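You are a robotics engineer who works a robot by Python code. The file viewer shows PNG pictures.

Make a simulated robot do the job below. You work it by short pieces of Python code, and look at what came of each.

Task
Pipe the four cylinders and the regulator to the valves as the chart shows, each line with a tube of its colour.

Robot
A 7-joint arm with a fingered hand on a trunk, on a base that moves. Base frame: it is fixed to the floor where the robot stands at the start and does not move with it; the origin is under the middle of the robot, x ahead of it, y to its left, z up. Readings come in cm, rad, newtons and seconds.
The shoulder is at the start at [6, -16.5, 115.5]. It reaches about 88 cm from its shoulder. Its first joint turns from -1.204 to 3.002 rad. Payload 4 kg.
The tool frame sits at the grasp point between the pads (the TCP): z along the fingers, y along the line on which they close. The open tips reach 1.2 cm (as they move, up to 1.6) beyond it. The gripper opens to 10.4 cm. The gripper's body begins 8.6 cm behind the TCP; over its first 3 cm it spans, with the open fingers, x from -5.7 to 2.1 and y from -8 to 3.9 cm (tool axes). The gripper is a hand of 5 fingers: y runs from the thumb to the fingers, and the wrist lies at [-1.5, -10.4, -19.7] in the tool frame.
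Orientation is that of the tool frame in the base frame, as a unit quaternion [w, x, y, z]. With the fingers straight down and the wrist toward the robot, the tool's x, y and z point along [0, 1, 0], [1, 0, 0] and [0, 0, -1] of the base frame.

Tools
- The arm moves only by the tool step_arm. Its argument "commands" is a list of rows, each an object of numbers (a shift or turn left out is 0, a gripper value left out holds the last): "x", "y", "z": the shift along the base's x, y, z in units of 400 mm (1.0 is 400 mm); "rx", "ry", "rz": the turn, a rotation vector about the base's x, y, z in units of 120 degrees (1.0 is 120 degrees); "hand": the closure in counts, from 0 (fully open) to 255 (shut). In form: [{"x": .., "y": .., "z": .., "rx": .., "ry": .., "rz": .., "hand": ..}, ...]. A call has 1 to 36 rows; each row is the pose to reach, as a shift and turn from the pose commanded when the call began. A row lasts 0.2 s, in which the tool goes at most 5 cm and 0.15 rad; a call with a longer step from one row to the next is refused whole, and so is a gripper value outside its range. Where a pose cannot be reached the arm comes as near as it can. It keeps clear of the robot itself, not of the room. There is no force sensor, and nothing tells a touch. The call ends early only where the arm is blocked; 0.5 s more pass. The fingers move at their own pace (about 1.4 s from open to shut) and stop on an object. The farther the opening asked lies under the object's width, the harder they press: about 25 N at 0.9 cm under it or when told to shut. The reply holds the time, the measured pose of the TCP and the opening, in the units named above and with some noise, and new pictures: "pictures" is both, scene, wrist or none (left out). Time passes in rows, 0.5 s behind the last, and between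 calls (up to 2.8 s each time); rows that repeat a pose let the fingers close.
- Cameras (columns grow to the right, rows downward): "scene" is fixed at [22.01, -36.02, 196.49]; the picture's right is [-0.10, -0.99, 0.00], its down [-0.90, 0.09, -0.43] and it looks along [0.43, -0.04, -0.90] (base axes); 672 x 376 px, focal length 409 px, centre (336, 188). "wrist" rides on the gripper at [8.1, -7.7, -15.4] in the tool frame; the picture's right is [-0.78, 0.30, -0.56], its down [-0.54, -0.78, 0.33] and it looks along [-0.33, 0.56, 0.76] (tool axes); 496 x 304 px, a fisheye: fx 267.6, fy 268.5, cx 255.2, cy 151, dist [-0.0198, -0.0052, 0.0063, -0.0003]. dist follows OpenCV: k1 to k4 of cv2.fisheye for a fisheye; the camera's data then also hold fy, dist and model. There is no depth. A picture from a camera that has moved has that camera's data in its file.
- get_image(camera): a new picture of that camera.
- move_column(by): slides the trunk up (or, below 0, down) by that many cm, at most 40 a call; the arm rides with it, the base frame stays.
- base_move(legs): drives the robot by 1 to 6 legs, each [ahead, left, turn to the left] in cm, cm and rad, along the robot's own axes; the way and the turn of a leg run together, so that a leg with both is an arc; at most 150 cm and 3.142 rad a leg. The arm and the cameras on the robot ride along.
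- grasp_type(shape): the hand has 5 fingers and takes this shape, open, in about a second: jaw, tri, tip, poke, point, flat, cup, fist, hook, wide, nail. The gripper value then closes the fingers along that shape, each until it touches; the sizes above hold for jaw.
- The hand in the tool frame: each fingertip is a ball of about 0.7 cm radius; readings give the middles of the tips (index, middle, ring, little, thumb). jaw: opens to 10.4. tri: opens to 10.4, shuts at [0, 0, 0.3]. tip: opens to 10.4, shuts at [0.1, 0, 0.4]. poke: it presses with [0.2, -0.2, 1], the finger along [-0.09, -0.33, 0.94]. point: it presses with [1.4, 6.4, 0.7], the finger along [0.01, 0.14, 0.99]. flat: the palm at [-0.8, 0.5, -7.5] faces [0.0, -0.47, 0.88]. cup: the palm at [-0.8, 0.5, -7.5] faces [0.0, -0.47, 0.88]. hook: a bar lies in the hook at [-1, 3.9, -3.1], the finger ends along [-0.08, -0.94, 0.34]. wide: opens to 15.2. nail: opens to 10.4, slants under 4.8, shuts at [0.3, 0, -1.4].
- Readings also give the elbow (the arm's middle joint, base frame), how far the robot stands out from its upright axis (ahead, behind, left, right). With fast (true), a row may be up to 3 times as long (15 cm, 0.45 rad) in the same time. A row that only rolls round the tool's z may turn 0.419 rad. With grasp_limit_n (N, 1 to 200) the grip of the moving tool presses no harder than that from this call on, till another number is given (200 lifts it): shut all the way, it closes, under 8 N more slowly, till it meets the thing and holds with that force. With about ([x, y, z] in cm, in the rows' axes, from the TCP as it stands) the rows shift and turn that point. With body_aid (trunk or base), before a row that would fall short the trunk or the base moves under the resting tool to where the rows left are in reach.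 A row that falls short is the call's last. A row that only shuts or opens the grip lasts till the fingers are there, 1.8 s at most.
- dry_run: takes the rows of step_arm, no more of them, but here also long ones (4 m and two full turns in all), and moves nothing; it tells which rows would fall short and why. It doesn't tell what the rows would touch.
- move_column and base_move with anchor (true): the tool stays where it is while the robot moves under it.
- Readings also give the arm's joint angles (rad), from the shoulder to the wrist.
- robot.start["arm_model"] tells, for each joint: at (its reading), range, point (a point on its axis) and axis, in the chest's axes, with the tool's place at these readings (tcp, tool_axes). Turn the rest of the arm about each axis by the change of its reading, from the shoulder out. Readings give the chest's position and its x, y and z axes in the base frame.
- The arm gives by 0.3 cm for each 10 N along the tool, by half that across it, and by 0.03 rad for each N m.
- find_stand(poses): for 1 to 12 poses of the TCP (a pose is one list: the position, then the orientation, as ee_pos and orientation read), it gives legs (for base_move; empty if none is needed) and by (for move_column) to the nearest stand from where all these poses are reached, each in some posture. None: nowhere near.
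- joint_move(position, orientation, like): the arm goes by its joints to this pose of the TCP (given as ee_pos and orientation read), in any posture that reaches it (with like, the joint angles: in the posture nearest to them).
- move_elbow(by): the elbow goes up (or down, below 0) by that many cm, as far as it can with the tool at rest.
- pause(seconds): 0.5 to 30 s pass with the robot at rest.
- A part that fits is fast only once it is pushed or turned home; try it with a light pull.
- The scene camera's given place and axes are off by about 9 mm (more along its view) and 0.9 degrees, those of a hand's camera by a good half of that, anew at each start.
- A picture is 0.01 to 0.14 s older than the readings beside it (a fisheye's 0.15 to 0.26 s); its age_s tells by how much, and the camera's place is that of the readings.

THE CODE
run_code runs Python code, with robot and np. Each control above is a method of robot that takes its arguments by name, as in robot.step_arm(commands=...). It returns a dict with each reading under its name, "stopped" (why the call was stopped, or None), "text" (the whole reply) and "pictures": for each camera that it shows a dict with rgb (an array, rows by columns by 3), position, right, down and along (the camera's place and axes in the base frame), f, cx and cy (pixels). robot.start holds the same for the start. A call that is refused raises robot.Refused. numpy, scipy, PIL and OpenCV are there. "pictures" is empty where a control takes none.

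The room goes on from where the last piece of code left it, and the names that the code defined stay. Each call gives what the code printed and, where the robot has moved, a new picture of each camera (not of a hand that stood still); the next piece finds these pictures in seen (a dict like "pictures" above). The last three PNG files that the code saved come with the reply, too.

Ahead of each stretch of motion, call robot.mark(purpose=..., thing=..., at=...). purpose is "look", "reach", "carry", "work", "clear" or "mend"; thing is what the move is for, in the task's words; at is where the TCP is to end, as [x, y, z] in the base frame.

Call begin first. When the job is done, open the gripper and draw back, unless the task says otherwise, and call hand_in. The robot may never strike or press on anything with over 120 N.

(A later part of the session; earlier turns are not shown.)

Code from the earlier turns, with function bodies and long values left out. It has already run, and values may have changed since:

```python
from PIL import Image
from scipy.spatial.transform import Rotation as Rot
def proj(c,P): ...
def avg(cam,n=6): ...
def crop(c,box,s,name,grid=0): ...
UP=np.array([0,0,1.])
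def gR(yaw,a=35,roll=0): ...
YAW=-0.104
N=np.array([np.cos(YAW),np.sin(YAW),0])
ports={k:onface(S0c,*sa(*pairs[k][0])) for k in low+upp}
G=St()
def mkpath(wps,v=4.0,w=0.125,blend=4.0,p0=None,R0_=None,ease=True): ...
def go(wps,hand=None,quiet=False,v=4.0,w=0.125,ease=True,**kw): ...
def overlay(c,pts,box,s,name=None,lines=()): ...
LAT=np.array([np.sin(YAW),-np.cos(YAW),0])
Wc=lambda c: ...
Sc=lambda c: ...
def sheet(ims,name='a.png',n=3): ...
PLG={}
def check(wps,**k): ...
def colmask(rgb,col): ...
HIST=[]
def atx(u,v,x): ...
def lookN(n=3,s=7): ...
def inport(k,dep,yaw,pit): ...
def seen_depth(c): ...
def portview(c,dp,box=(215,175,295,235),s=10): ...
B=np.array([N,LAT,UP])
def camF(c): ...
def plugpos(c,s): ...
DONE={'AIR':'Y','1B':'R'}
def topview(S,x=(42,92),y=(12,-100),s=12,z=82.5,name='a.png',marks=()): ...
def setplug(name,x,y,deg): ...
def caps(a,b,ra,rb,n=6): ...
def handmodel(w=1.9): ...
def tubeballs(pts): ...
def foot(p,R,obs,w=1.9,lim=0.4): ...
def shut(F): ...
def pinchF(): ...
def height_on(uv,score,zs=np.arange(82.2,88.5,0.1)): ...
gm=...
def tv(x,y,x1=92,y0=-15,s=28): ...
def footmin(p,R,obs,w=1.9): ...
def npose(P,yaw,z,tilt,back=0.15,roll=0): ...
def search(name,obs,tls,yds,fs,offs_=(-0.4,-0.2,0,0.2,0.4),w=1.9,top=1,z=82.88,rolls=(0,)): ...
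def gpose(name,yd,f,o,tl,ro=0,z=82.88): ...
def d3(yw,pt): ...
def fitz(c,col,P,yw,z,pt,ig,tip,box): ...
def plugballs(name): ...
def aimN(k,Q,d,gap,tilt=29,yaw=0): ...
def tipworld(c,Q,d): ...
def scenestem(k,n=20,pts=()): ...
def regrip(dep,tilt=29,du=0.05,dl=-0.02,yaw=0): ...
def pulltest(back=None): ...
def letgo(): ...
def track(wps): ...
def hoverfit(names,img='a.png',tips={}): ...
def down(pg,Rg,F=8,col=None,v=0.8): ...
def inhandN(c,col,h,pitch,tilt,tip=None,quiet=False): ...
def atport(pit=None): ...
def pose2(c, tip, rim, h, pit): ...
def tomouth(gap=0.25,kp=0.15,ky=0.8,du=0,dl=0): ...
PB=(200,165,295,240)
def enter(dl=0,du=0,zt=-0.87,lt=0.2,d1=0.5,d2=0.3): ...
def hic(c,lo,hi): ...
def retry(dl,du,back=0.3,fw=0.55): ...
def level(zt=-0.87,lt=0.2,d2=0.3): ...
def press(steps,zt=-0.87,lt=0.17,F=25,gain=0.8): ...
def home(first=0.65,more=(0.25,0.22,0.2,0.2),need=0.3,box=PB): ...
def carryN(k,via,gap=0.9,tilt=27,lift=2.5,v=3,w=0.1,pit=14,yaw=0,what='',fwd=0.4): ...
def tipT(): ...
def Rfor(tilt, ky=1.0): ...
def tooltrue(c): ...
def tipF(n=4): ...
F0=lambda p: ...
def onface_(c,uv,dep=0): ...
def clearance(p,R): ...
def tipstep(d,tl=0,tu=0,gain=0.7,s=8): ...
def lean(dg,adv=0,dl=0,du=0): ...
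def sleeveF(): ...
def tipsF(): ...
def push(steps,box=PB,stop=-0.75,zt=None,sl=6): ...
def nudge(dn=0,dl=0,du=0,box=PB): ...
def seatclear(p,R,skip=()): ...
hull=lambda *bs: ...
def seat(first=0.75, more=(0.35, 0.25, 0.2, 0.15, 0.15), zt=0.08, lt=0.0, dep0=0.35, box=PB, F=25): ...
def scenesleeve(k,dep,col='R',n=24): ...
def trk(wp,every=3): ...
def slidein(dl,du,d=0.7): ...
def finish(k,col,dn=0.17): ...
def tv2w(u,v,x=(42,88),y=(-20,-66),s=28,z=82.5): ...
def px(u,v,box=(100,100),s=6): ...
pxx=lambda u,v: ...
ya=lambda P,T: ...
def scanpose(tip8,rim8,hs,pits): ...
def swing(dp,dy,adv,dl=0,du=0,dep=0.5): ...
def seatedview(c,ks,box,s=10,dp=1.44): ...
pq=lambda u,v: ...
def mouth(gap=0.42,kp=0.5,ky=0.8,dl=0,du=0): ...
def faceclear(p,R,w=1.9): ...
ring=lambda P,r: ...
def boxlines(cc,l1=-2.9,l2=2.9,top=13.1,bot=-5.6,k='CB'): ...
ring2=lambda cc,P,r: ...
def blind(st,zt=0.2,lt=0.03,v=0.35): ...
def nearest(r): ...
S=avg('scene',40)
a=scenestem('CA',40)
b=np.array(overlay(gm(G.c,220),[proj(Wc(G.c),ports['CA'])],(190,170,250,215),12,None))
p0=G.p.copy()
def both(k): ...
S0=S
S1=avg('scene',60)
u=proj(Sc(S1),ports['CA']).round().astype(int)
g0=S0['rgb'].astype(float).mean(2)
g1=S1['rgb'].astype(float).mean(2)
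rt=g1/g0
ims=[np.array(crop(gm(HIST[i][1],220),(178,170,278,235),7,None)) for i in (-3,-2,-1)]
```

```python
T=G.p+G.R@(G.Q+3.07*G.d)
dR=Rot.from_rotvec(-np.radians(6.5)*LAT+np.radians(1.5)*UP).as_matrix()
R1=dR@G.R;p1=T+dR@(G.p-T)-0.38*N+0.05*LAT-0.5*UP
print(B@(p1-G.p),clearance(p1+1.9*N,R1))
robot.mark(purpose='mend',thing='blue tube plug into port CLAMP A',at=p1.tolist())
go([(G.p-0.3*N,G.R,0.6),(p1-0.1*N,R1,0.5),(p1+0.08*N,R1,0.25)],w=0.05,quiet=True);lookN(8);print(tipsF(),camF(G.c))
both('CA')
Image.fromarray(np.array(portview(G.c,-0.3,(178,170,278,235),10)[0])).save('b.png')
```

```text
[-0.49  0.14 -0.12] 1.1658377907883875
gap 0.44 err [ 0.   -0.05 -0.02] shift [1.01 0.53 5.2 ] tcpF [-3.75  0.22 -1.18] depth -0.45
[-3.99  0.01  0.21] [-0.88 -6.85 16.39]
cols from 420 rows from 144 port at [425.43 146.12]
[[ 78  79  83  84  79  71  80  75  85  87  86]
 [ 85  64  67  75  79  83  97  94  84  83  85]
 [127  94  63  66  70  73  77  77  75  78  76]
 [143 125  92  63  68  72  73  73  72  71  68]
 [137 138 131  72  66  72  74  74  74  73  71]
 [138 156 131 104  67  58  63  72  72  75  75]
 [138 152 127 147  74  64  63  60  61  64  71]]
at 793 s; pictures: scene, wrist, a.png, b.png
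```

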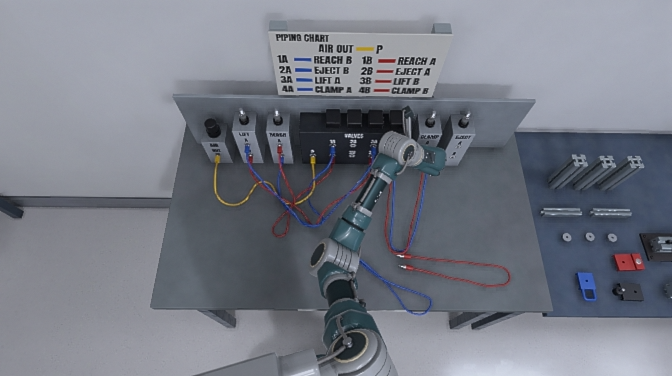

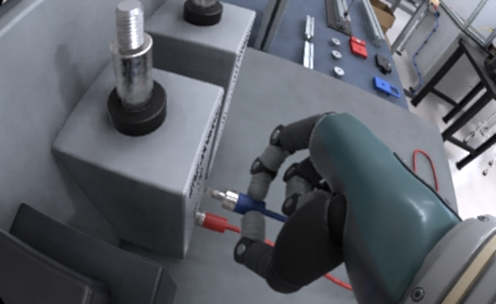

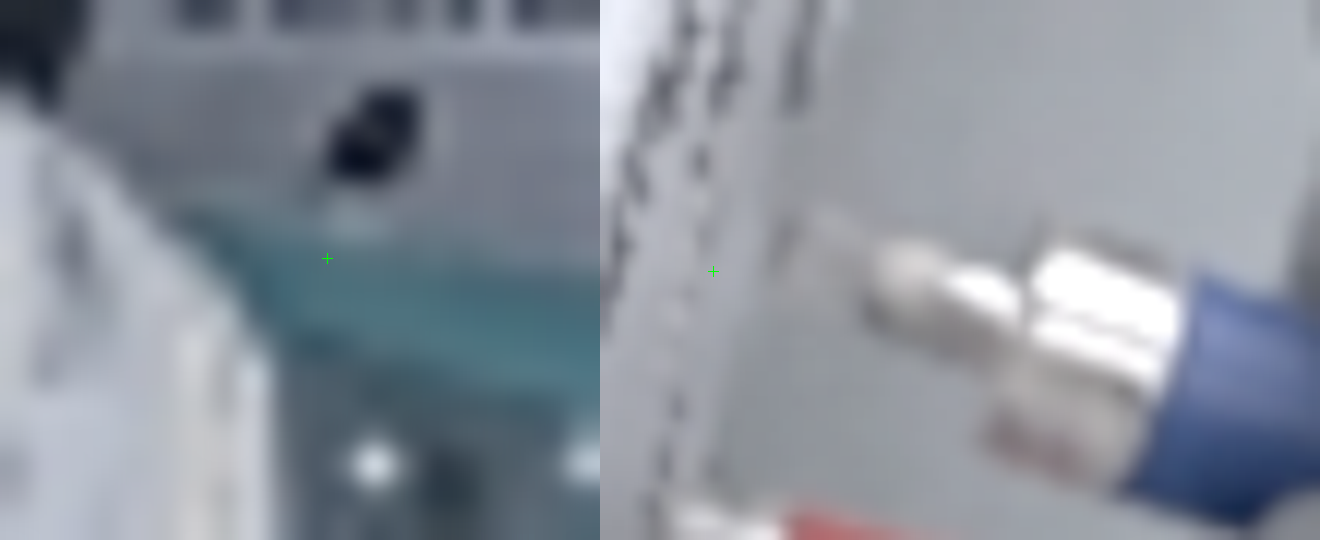

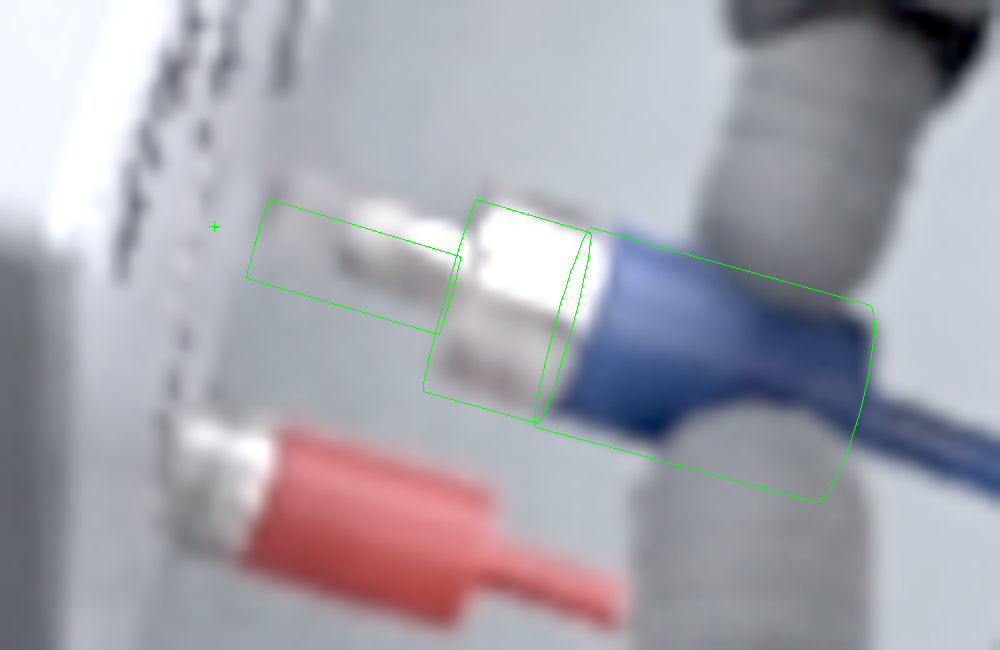

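```python
from scipy.ndimage import map_coordinates as mapc
def rimcurve(c,col,ctr,ang):
    # edge between collar and sleeve along lines parallel to the axis; parabola over the diameter
    a=c['rgb'].astype(float);m=colmask(c['rgb'],col);e=np.array([np.cos(ang),np.sin(ang)]);n=np.array([np.sin(ang),-np.cos(ang)])
    vs=np.arange(-7.5,7.6,1.5);s=np.arange(-6,6.01,0.1);xs=[]
    for v in vs:
        P=np.array(ctr)+v*n+s[:,None]*e;f=mapc(m,[P[:,1],P[:,0]],order=3);lo,hi=f[:15].mean(),f[-20:].mean()
        i=np.argmax(f>(lo+hi)/2);xs.append(s[i])
    q=np.polyfit(vs,xs,2);return round(-q[0]*10.3**2/0.62,2),round(np.degrees(q[1]),1),np.round(xs,1)
for i in range(len(HIST)-17,len(HIST)):
    t_,c_,r=HIST[i];k,v=nearest(r);col='R' if k=='CB' else 'B'
    m=colmask(c_['rgb'],col)[198:204].mean(0);x=220+np.argmax(m[220:262]>0.5*m[240:256].max())
    G.k=k;print(i,t_,k,v,'cam',camF(c_)[0].round(2),x,rimcurve(c_,col,(x,201),0.3)[:2])
G.k='CA'
Image.fromarray(seatedview(G.c,['CB'],(185,165,275,240),12)).save('a.png')
```

```text
119 727.0 CB [-1.83  0.09  0.08] cam 1.88 220 (np.float64(1.14), np.float64(11.8))
120 729.1 CB [-1.64  0.14  0.15] cam 1.97 220 (np.float64(4.59), np.float64(-9.7))
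121 730.2 CB [-1.6   0.16  0.13] cam 1.99 220 (np.float64(2.79), np.float64(-0.1))
122 732.3 CB [-1.54 -0.03  0.08] cam -1.08 244 (np.float64(0.96), np.float64(-2.4))
123 735.9 CB [-1.92  0.01  0.13] cam -1.33 241 (np.float64(0.88), np.float64(0.9))
124 737.0 CB [-1.95  0.02  0.23] cam -1.49 240 (np.float64(1.21), np.float64(1.1))
125 758.1 4A [-3.44 -0.01  0.02] cam -2.53 242 (np.float64(0.27), np.float64(2.5))
126 759.9 4A [-2.9   0.08  0.08] cam -1.81 242 (np.float64(0.62), np.float64(-0.9))
127 762.3 4A [-2.22  0.07  0.32] cam -1.08 244 (np.float64(0.93), np.float64(-1.2))
128 763.8 4A [-1.64  0.07  0.08] cam -0.69 245 (np.float64(0.41), np.float64(-1.1))
129 764.6 4A [-1.64  0.1   0.25] cam -0.62 245 (np.float64(0.3), np.float64(-1.3))
130 765.5 4A [-1.61  0.1   0.26] cam -0.57 245 (np.float64(-0.1), np.float64(-0.9))
131 766.8 4A [-1.91 -0.01  0.16] cam -0.87 241 (np.float64(0.7), np.float64(2.9))
132 788.0 CA [-4.02  0.04  0.12] cam -2.47 236 (np.float64(1.0), np.float64(-7.3))
133 789.8 CA [-3.35  0.27  0.11] cam -1.9 240 (np.float64(0.34), np.float64(-7.2))
134 791.1 CA [-3.65 -0.08  0.29] cam -2.21 238 (np.float64(1.71), np.float64(-1.6))
135 793.0 CA [-3.99  0.01  0.21] cam -0.88 238 (np.float64(1.32), np.float64(0.2))
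at 793 s; pictures: a.png
```

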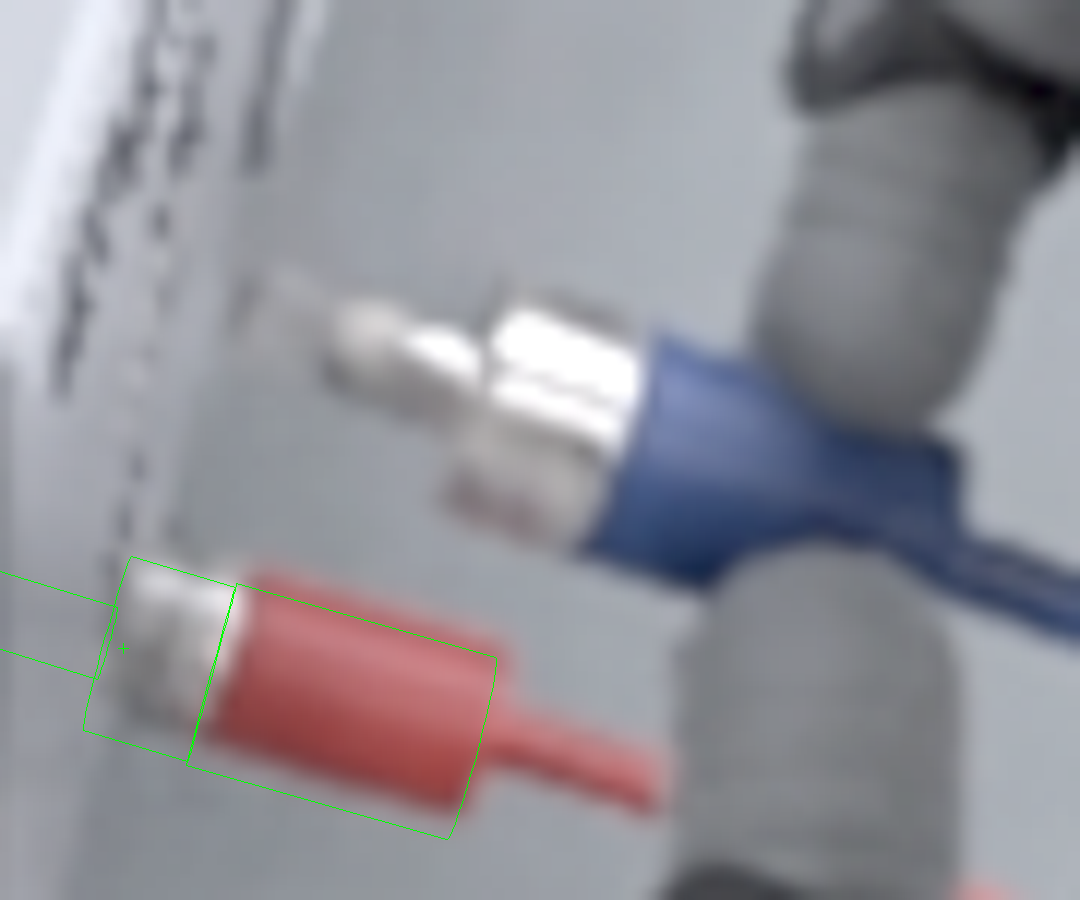

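```python
def creep(lt,zt,d1=0.25,d2=0.55,lead=-0.06):
    # two steps along the port's axis, each steered to the given side and height readings
    k=G.k;robot.mark(purpose='work',thing=f'tube plug into port {k}',at=(G.p+1.7*N).tolist())
    G.c0=G.c;G.a0=plugpos(G.c0,np.zeros(3));t=tipsF()
    s=(lt+lead-t[1])*LAT+(zt-t[2])*UP
    go([(G.p+0.3*d1*N+s,G.R,0.25),(G.p+d1*N+s,G.R,0.25)],quiet=True,ease=False);t=tipsF();print('at the mouth',t)
    s=0.7*((lt-t[1])*LAT+(zt-t[2])*UP)
    go([(G.p+0.06*N+s,G.R,0.15),(G.p+d2*N+s,G.R,0.2)],quiet=True,ease=False);lookN(4)
    print('tips',tipsF(),'advance',round(plugpos(G.c,G.s)-G.a0,2),G.r['fingertips'][0],G.r['fingertips'][4])
    sheet([portview(G.c,0.4,PB,8)[0]],n=1)
    Image.fromarray(np.hstack([np.array(crop(gm(HIST[i][1],200),(190,170,275,230),9,None)) for i in [-2,-1]])).save('b.png')
creep(-0.09,0.14)
```

```text
at the mouth [-3.65 -0.11  0.13]
gap 0.44 err [-0.11  0.09 -0.05] shift [-0.11  0.03 -0.5 ] tcpF [-3.07  0.21 -1.28] depth 0.31
tips [-3.3  -0.    0.11] advance 0.8 [0.77, 0.79, -1.23] [0.22, -1.34, -1.42]
at 795 s; pictures: scene, wrist, a.png, b.png
```

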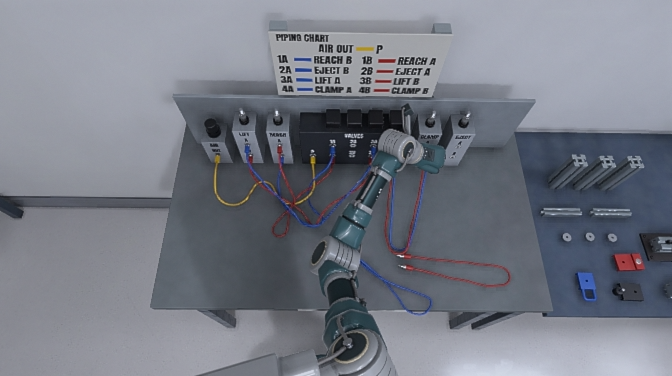

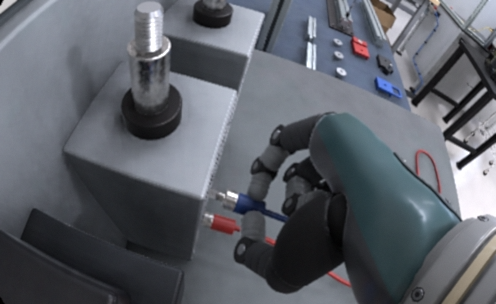

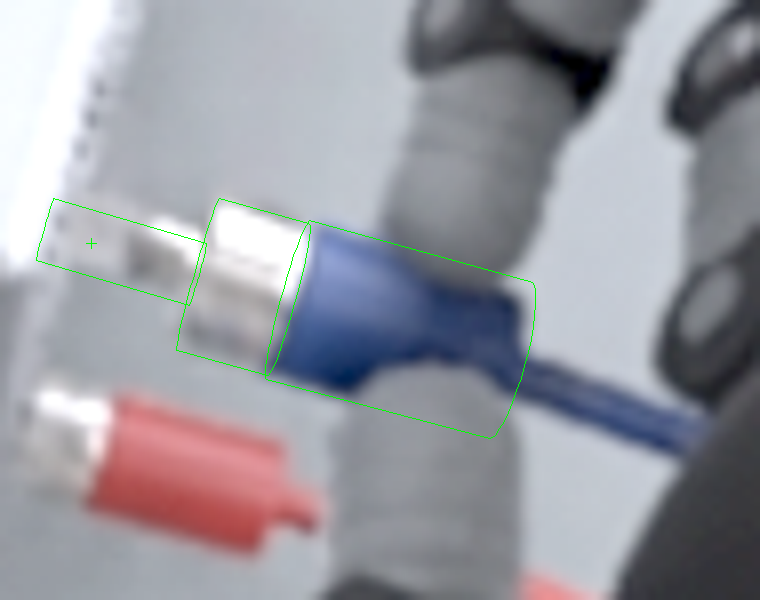

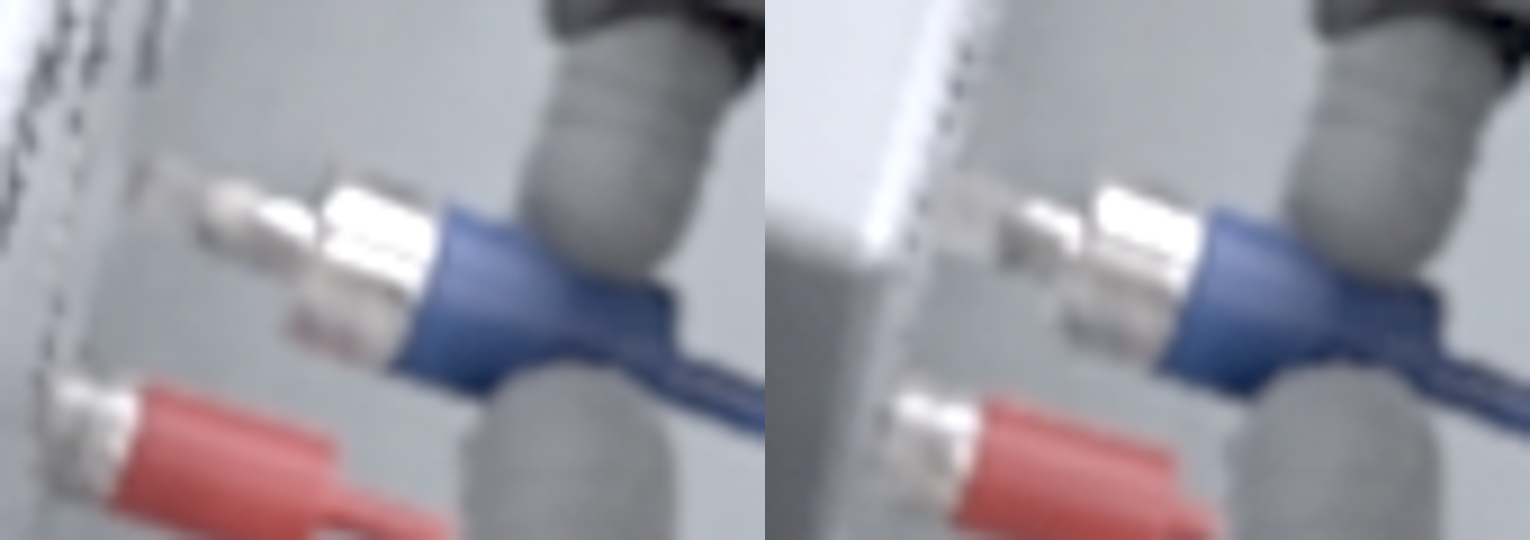

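```python
ims=seat(first=0.9,more=(0.4,0.25,0.15),zt=0.2,lt=-0.02,dep0=0.32)
```

```text
gap 0.3 err [-0.37 -0.03  0.11] shift [ 1.77  1.06 -4.78] tcpF [-2.42  0.15 -1.07] depth 0.83
   depth 0.68 tips [-2.66 -0.06  0.32]
gap 0.31 err [-0.53  0.07  0.15] shift [ 3.68  1.8  -5.68] tcpF [-2.18  0.27 -1.11] depth 0.92
   depth 0.92 tips [-2.42  0.06  0.29]
gap 0.31 err [-0.52  0.29  0.05] shift [ 5.34  2.31 -6.89] tcpF [-1.93  0.45 -1.26] depth 1.06
   depth 0.81 tips [-2.17  0.24  0.13]
at 800 s; pictures: scene, wrist, a.png
```

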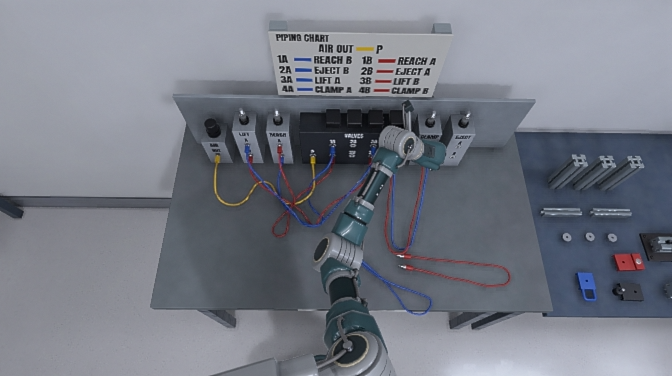

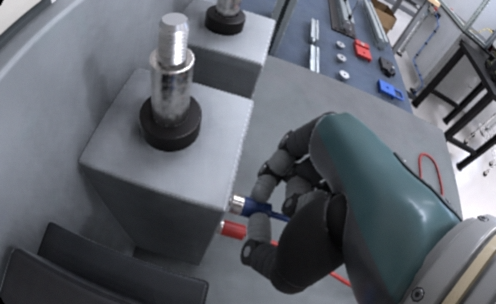

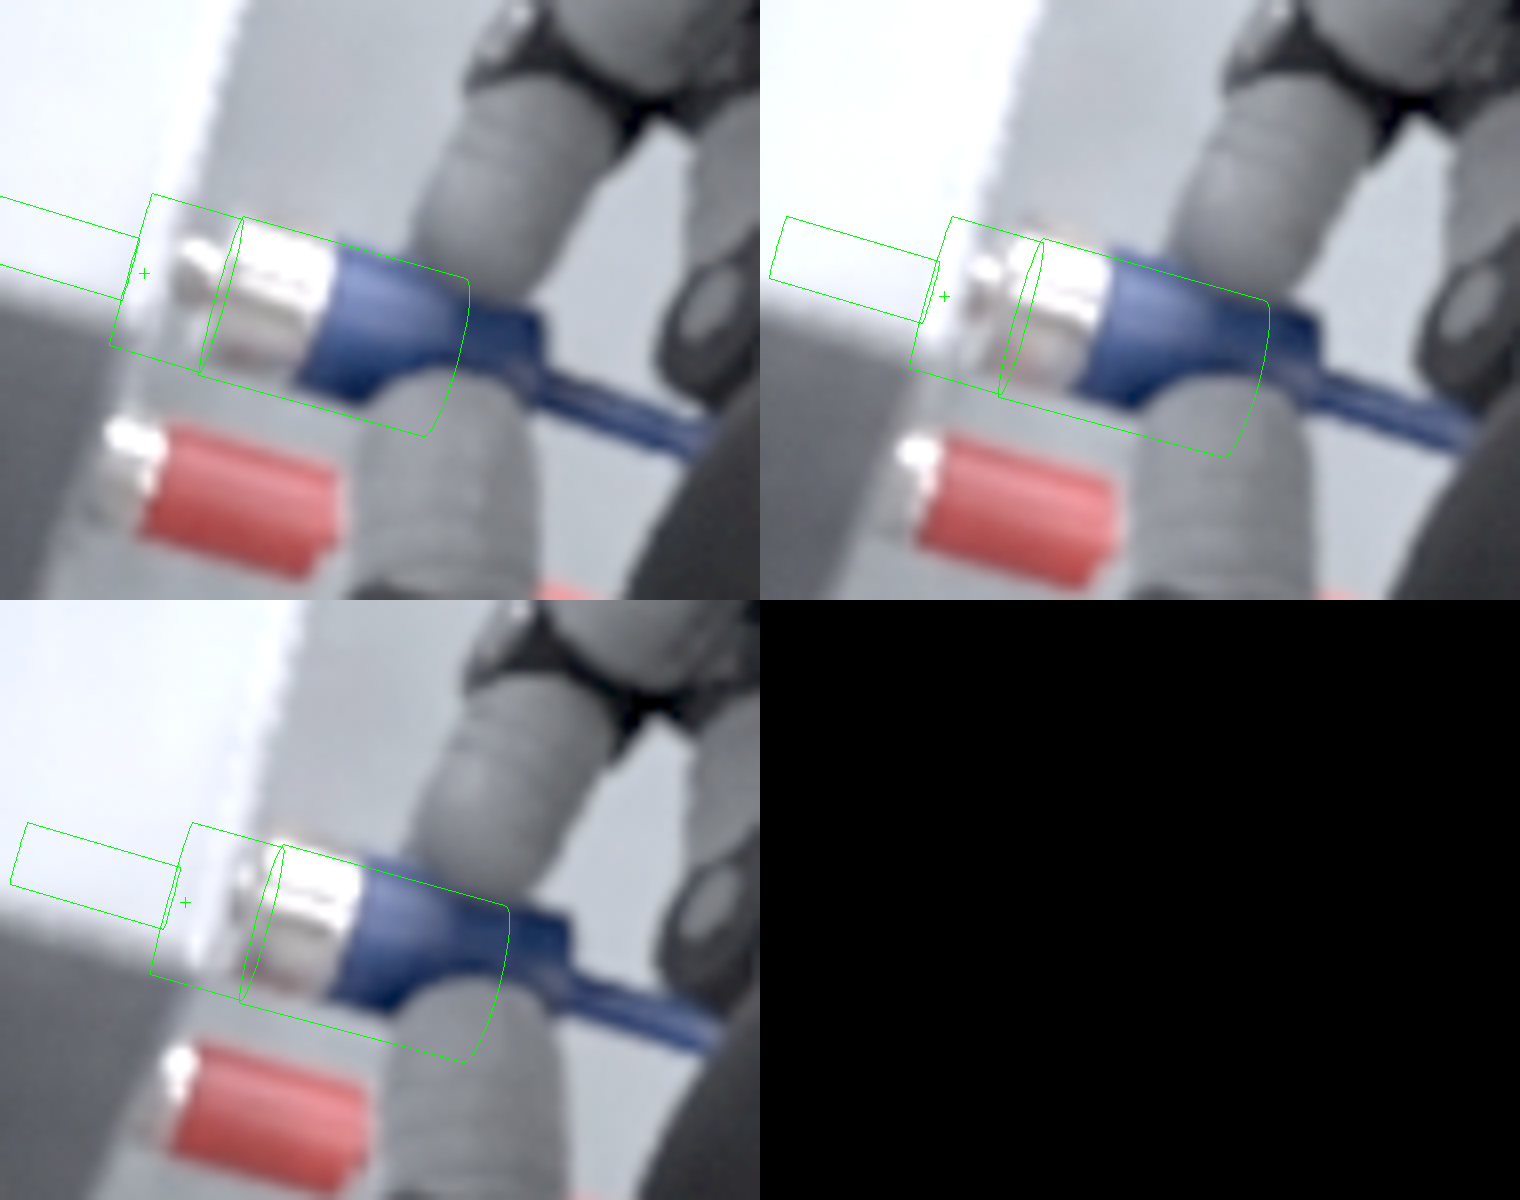

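```python
im=nudge(dn=0,dl=-0.15,du=0.3)
Image.fromarray(np.hstack([im,portview(G.c,1.44,PB,8)[1]])).save('a.png')
```

```text
gap 0.29 err [-0.46  0.44 -0.03] shift [ 4.92  2.25 -6.74] tcpF [-1.87  0.45 -1.04] depth 1.15
   advance 0.72 tips [-2.1   0.24  0.36] [0.44, 0.8, -1.2] [-0.2, -1.34, -1.38]
at 801 s; pictures: scene, wrist, a.png
```

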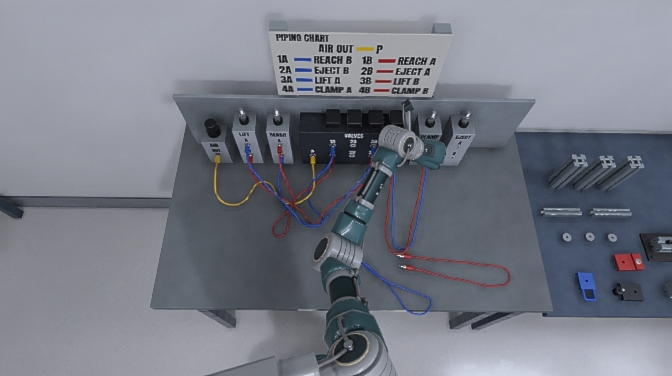

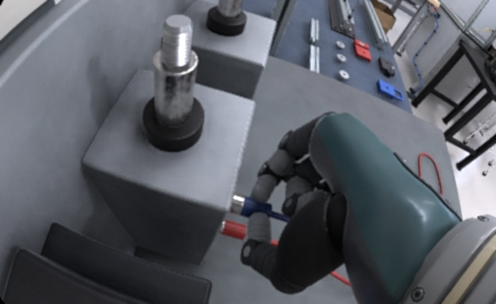

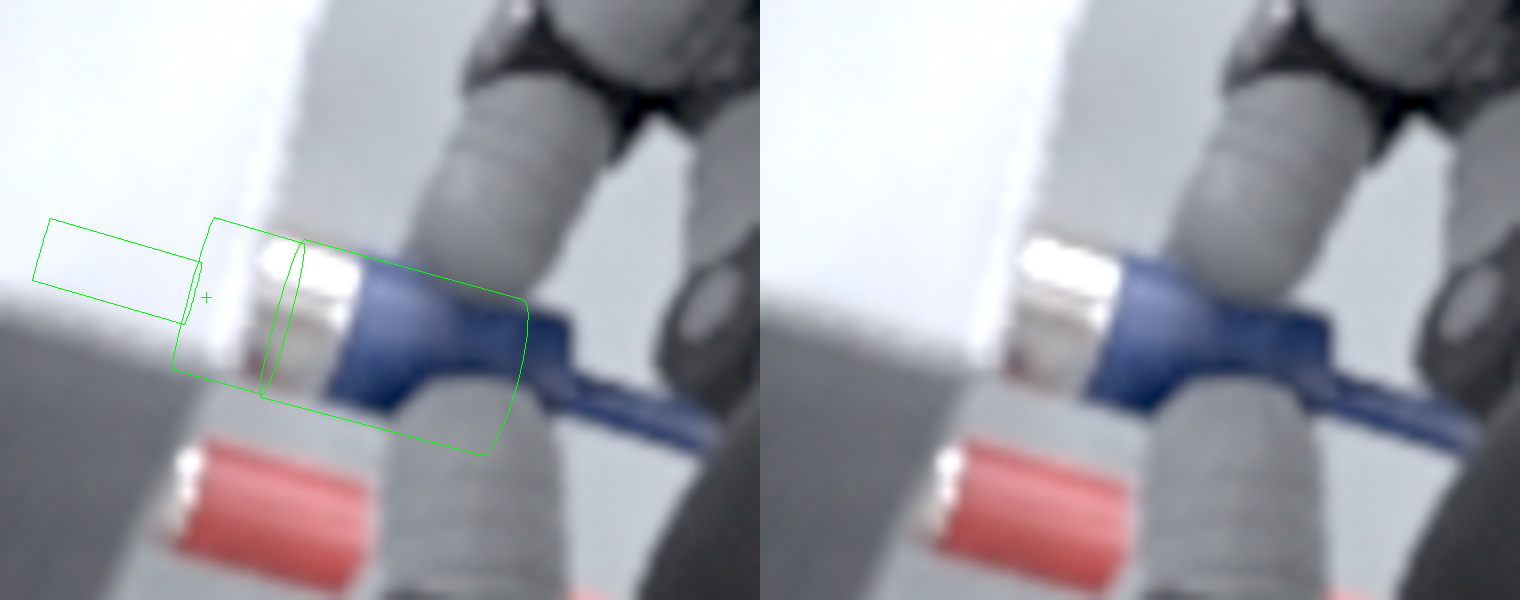

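```python
im=nudge(dn=0.28,dl=0.12,du=0.1)
Image.fromarray(np.hstack([im,portview(G.c,1.44,PB,8)[1]])).save('a.png')
```

```text
gap 0.29 err [-0.22  0.19  0.1 ] shift [ 4.78  2.25 -4.98] tcpF [-1.35  0.32 -0.81] depth 1.68
   advance 1.19 tips [-1.58  0.11  0.58] [0.44, 0.8, -1.2] [-0.04, -1.31, -1.45]
at 803 s; pictures: scene, wrist, a.png
```

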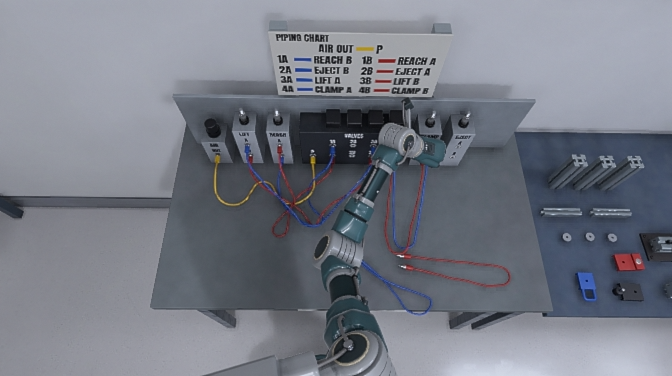

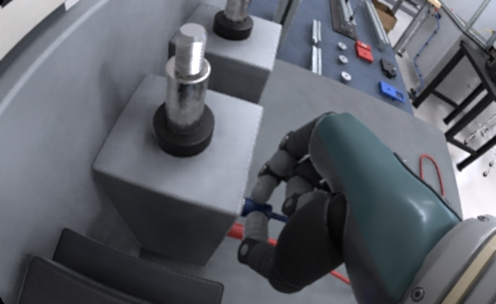

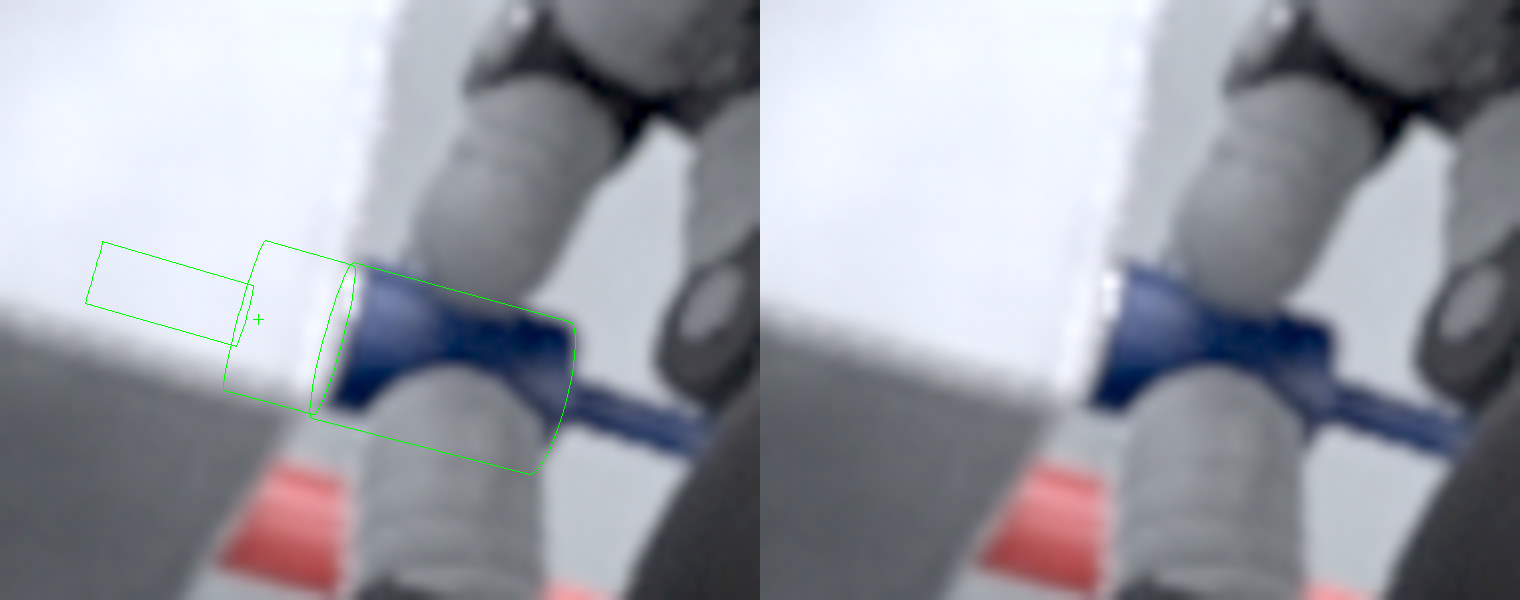

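```python
ims=[nudge(dn=0.27,du=-0.08)];im,mv=pulltest(1.05);ims.append(im);sheet(ims,n=2);print(tipsF())
if mv>-0.25 and G.e[0]>0.2:DONE['CA']='B'
print(DONE)
S=avg('scene',40);topview(S,x=(34,74),y=(-30,-92),s=20,name='b.png')
```

```text
gap 0.29 err [-0.46  0.24  0.16] shift [ 5.18  2.23 -5.84] tcpF [-1.31  0.37 -0.83] depth 1.69
   advance 1.21 tips [-1.55  0.16  0.57] [0.44, 0.8, -1.2] [-0.04, -1.31, -1.45]
gap 0.16 err [0.45 0.18 0.24] shift [ 2.5   2.28 -4.52] tcpF [-1.45  0.31 -0.75] depth 1.74
plug moved under the pull -0.16
[-1.69  0.1   0.64]
{'AIR': 'Y', '1B': 'R', 'P': 'Y', 'RB': 'B', '1A': 'B', 'RA': 'R', '3B': 'R', 'LB': 'R', 'LA': 'B', '3A': 'B', '4B': 'R', 'CB': 'R', '4A': 'B', 'CA': 'B'}
at 805 s; pictures: scene, wrist, a.png, b.png
```

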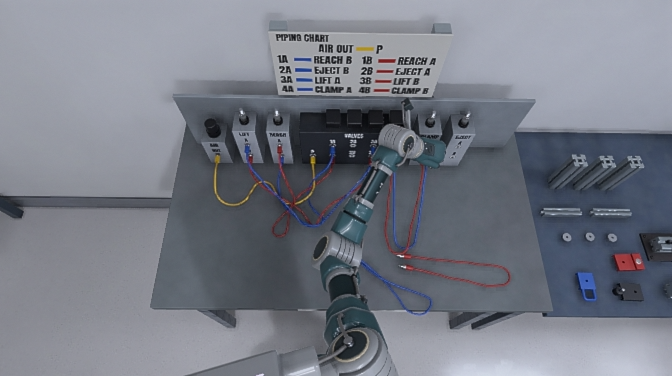

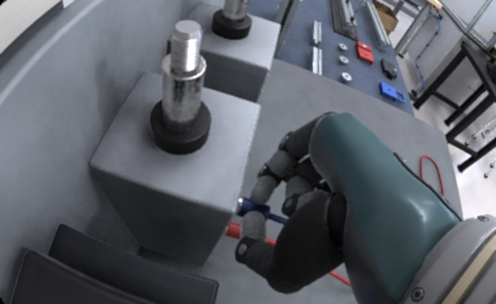

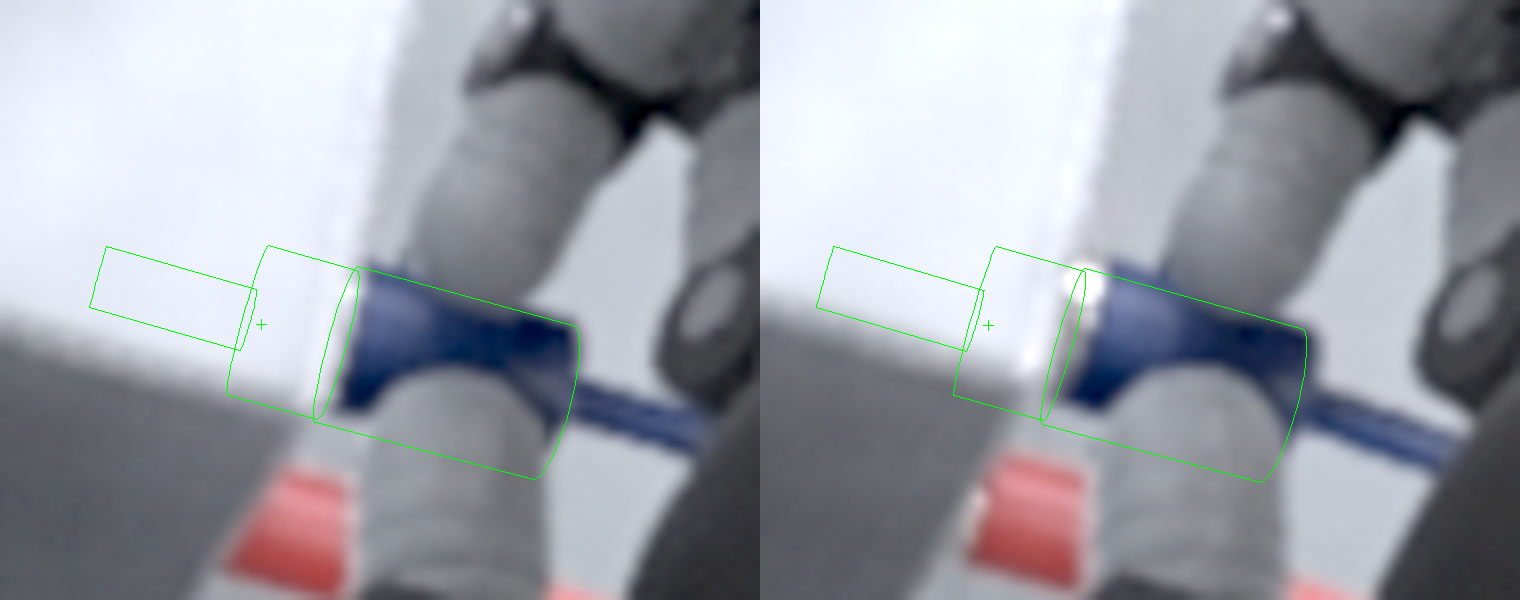

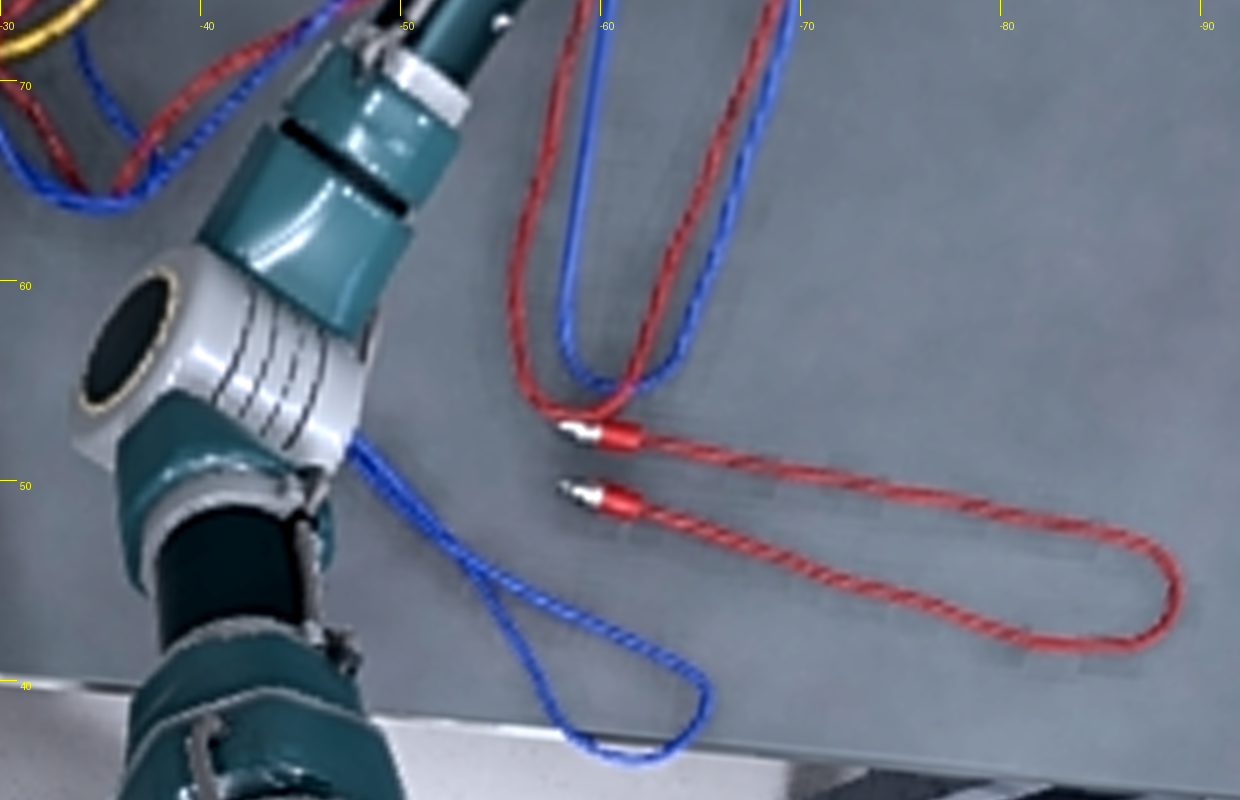

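```python
topview(S,x=(42,60),y=(-52,-72),s=50,name='a.png')
setplug('R3a',52.25,-61.0,82);setplug('R3b',48.9,-61.05,73)
red3=[[52.0,-62.3,82.6],[51.2,-66,82.25],[50.3,-71,82.2]]
red4=[[62,-56.3,82.4],[57,-55.8,82.3],[54.4,-56.6,82.3],[53.2,-58.5,82.3],[54.0,-60.7,82.5],[57,-62.2,82.4],[62,-64,82.2]]
obs={'R3a':plugballs('R3a'),'R4':tubeballs(red4),'R3t':tubeballs(red3)}
search('R3b',obs,[28,31],[45,50,55,60,65,73],[-0.35],offs_=(-0.3,0,0.3),top=4,z=82.82,rolls=(0,8,14))
```

```text
tilt 28 roll 0 f -0.35 [((0.33, 'index', 'R3t'), 45, -0.3, 31.0), ((0.21, 'index', 'R3t'), 50, -0.3, 30.6), ((0.2, 'index', 'R3t'), 45, 0, 30.7), ((0.12, 'index', 'R3t'), 55, -0.3, 30.2)]
tilt 28 roll 8 f -0.35 [((0.89, 'index', 'R3t'), 45, -0.3, 31.4), ((0.8, 'index', 'R3t'), 50, -0.3, 31.1), ((0.74, 'index', 'R3t'), 45, 0, 31.2), ((0.71, 'index', 'R3a'), 55, -0.3, 30.7)]
tilt 28 roll 14 f -0.35 [((1.0, '', ''), 45, -0.3, 31.8), ((1.0, 'index', 'R3a'), 50, -0.3, 31.5), ((0.91, 'index', 'R3a'), 45, 0, 31.6), ((0.89, 'index', 'R3a'), 55, -0.3, 31.1)]
tilt 31 roll 0 f -0.35 [((0.33, 'index', 'R3t'), 45, -0.3, 31.1), ((0.21, 'index', 'R3t'), 50, -0.3, 30.7), ((0.2, 'index', 'R3t'), 45, 0, 30.9), ((0.12, 'index', 'R3t'), 55, -0.3, 30.3)]
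tilt 31 roll 8 f -0.35 [((0.89, 'index', 'R3t'), 45, -0.3, 31.5), ((0.8, 'index', 'R3t'), 50, -0.3, 31.2), ((0.74, 'index', 'R3t'), 45, 0, 31.3), ((0.71, 'index', 'R3t'), 55, -0.3, 30.8)]
tilt 31 roll 14 f -0.35 [((1.0, '', ''), 45, -0.3, 31.9), ((1.0, 'index', 'R3a'), 50, -0.3, 31.5), ((0.89, 'index', 'R3a'), 45, 0, 31.7), ((0.89, 'index', 'R3a'), 55, -0.3, 31.2)]
at 805 s; pictures: a.png
```

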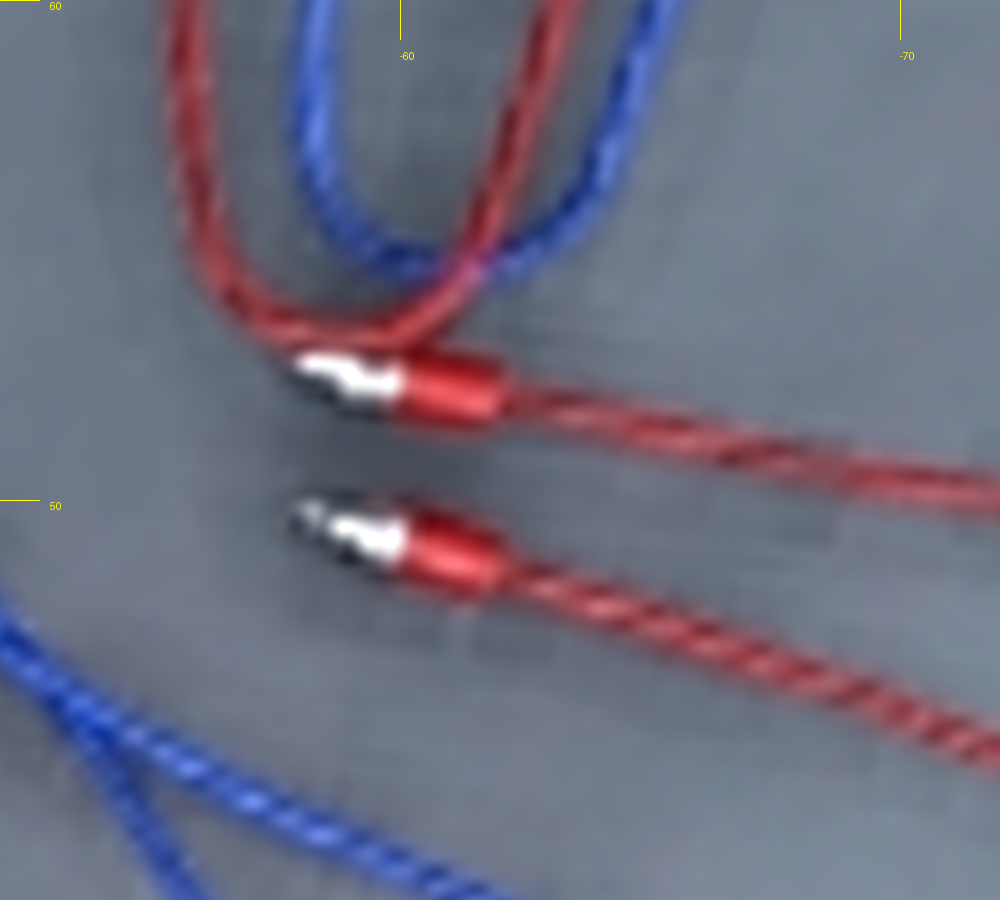

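```python
yd,tl,ro=55,31,5
pg,Rg=gpose('R3b',yd,-0.35,-0.15,tl,ro,z=82.82);print(foot(pg,Rg,obs,lim=0.8))
p0=np.array(G.r['ee_pos'])
wp=[(p0+[0,0,2.4]-1.4*N,G.R,1.5),(p0+[0,0,3]-8*N,gR(YAW+0.1,26),3),(pg+[3,-1,5.5],gR(np.radians(yd-12),tl),3),(pg+[0,0,1.5],Rg,1.5)]
ok=check(wp+[(pg,Rg)]);trk(wp+[(pg,Rg)],2)
print(min(seatclear(*a) for a in mkpath(wp)[3:]))
```

```text
[(0.43, 'index', 'R3a'), (0.43, 'index', 'R3t')]
18 rows, clearance 1.3 every row is in reach
0 [ 0.78  0.27  0.98  1.3  -1.01 -1.34  1.24] [ 48.1 -39.3 101.5] 0.0
2 [ 0.76  0.24  0.99  1.43 -0.97 -1.38  1.14] [ 47.7 -38.6 101. ] 0.0
4 [ 0.64  0.15  1.08  1.76 -0.72 -1.37  0.84] [ 43.8 -37.   97.5] 0.0
6 [ 0.5   0.06  1.18  1.98 -0.45 -1.4   0.61] [ 39.1 -36.3  94.4] 0.0
8 [ 0.35 -0.02  1.28  2.12 -0.15 -1.43  0.42] [ 33.9 -36.2  91.9] 0.0
10 [ 0.2  -0.09  1.39  2.21  0.17 -1.45  0.26] [ 28.2 -36.3  90.4] 0.0
12 [ 0.06 -0.16  1.49  2.23  0.48 -1.46  0.09] [ 22.6 -36.5  89.9] 0.0
14 [-0.03 -0.21  1.52  2.19  0.66 -1.4  -0.07] [ 19.3 -36.3  90. ] 0.0
16 [-0.08 -0.25  1.54  2.12  0.8  -1.34 -0.23] [ 17.1 -36.2  90.3] 0.0
17 [-0.08 -0.25  1.54  2.09  0.81 -1.32 -0.26] [ 16.9 -36.   90.4] 0.0
(2.71, 'CA')
at 805 s; pictures: scene, wrist
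```

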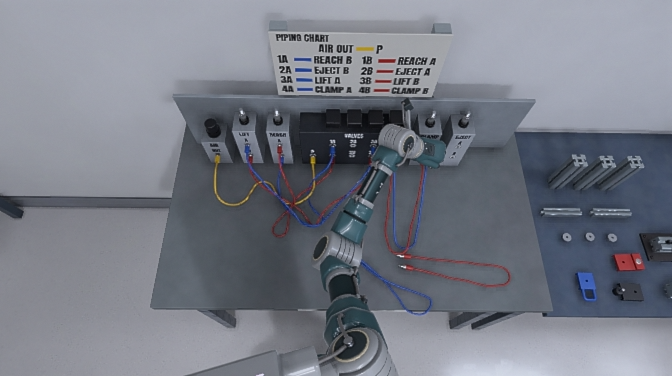

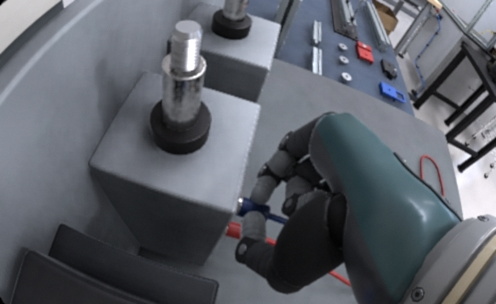

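```python
letgo()
robot.mark(purpose='reach',thing='red tube plug for valve port 2B',at=pg.tolist())
if go(wp):hoverfit(['R3b','R3a'])
```

```text
t 811.2 pos [49.25, -60.87, 83.04] gap 2.29 stopped None q [-0.658, -0.087, 1.059, 2.138, 0.902, -0.869, 0.232] elbow [4.05, -48.98, 96.03] chestz 123.55
  err [ 0.07  0.06 -0.09] 0.004
R3b moved by [ 0.03 -0.02] -0.7 -> [ 48.93 -61.07] 72
R3a moved by [ 0.03 -0.07] -3.2 -> [ 52.28 -61.07] 79
at 812 s; pictures: scene, wrist, a.png
```

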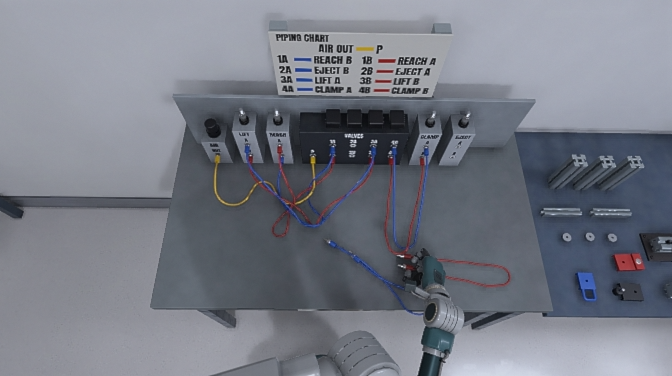

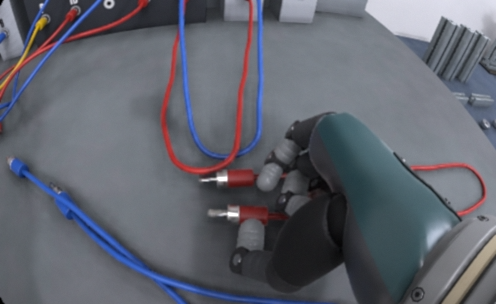

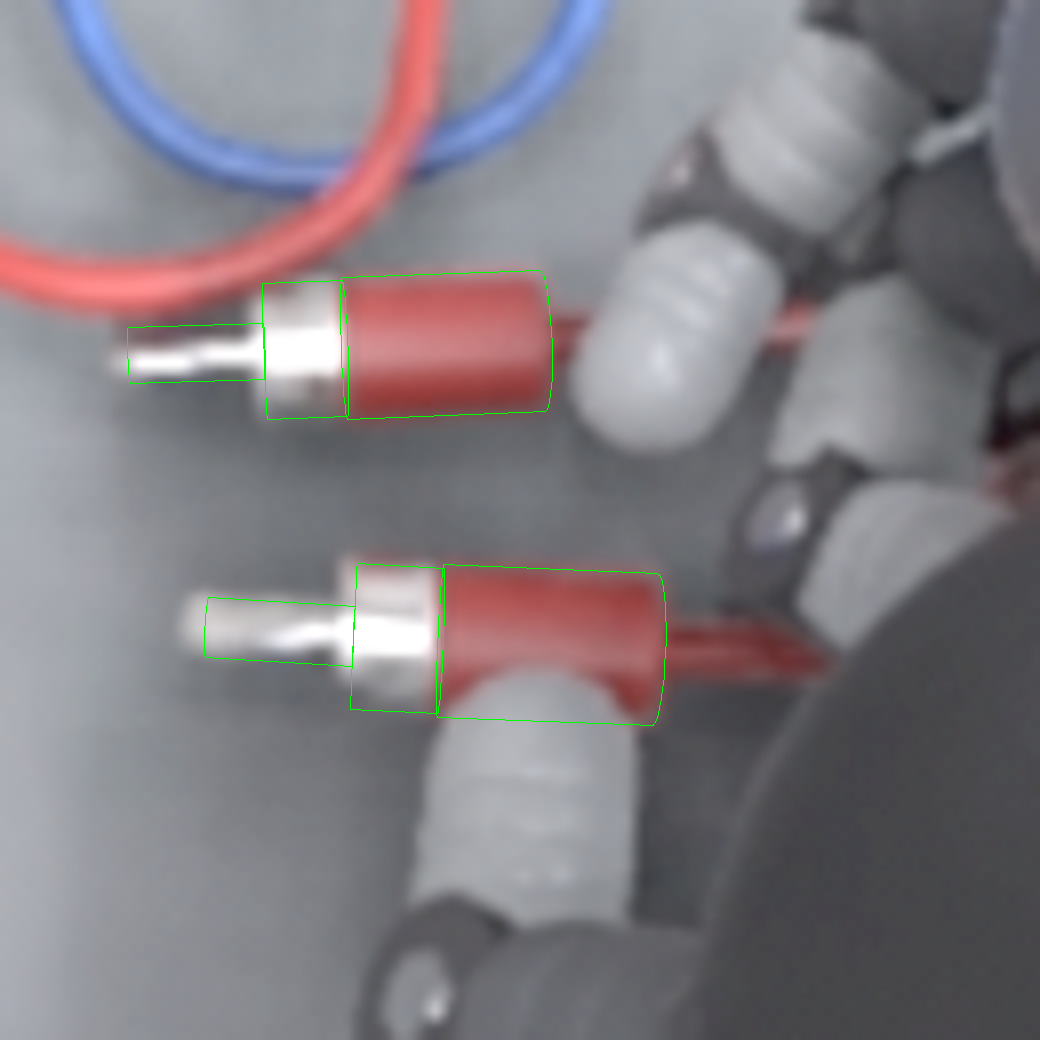

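```python
S=avg('scene',40);SFREE=S
PLG['R3b']=G.fit['R3b'];PLG['R3a']=G.fit['R3a'];obs['R3a']=plugballs('R3a')
pg,Rg=gpose('R3b',57,-0.2,-0.1,31,4,z=82.78);print(foot(pg,Rg,obs,lim=0.8))
down(pg,Rg,15)
topview(S,x=(34,92),y=(-20,-92),s=18,name='b.png')
```

```text
[(0.17, 'index', 'R3a'), (0.23, 'index', 'R3t'), (0.75, 'little', 'bench')]
down: err [ 0.07 -0.14  0.08] tips [83.08, 82.84] [[0.3, 1.87, -1.35], [-0.87, -0.48, -4.83]]
gap 0.63 [83.0, 83.02] [0.31, 0.99, -1.29] [0.28, -1.42, -1.54]
at 815 s; pictures: scene, wrist, a.png, b.png
```

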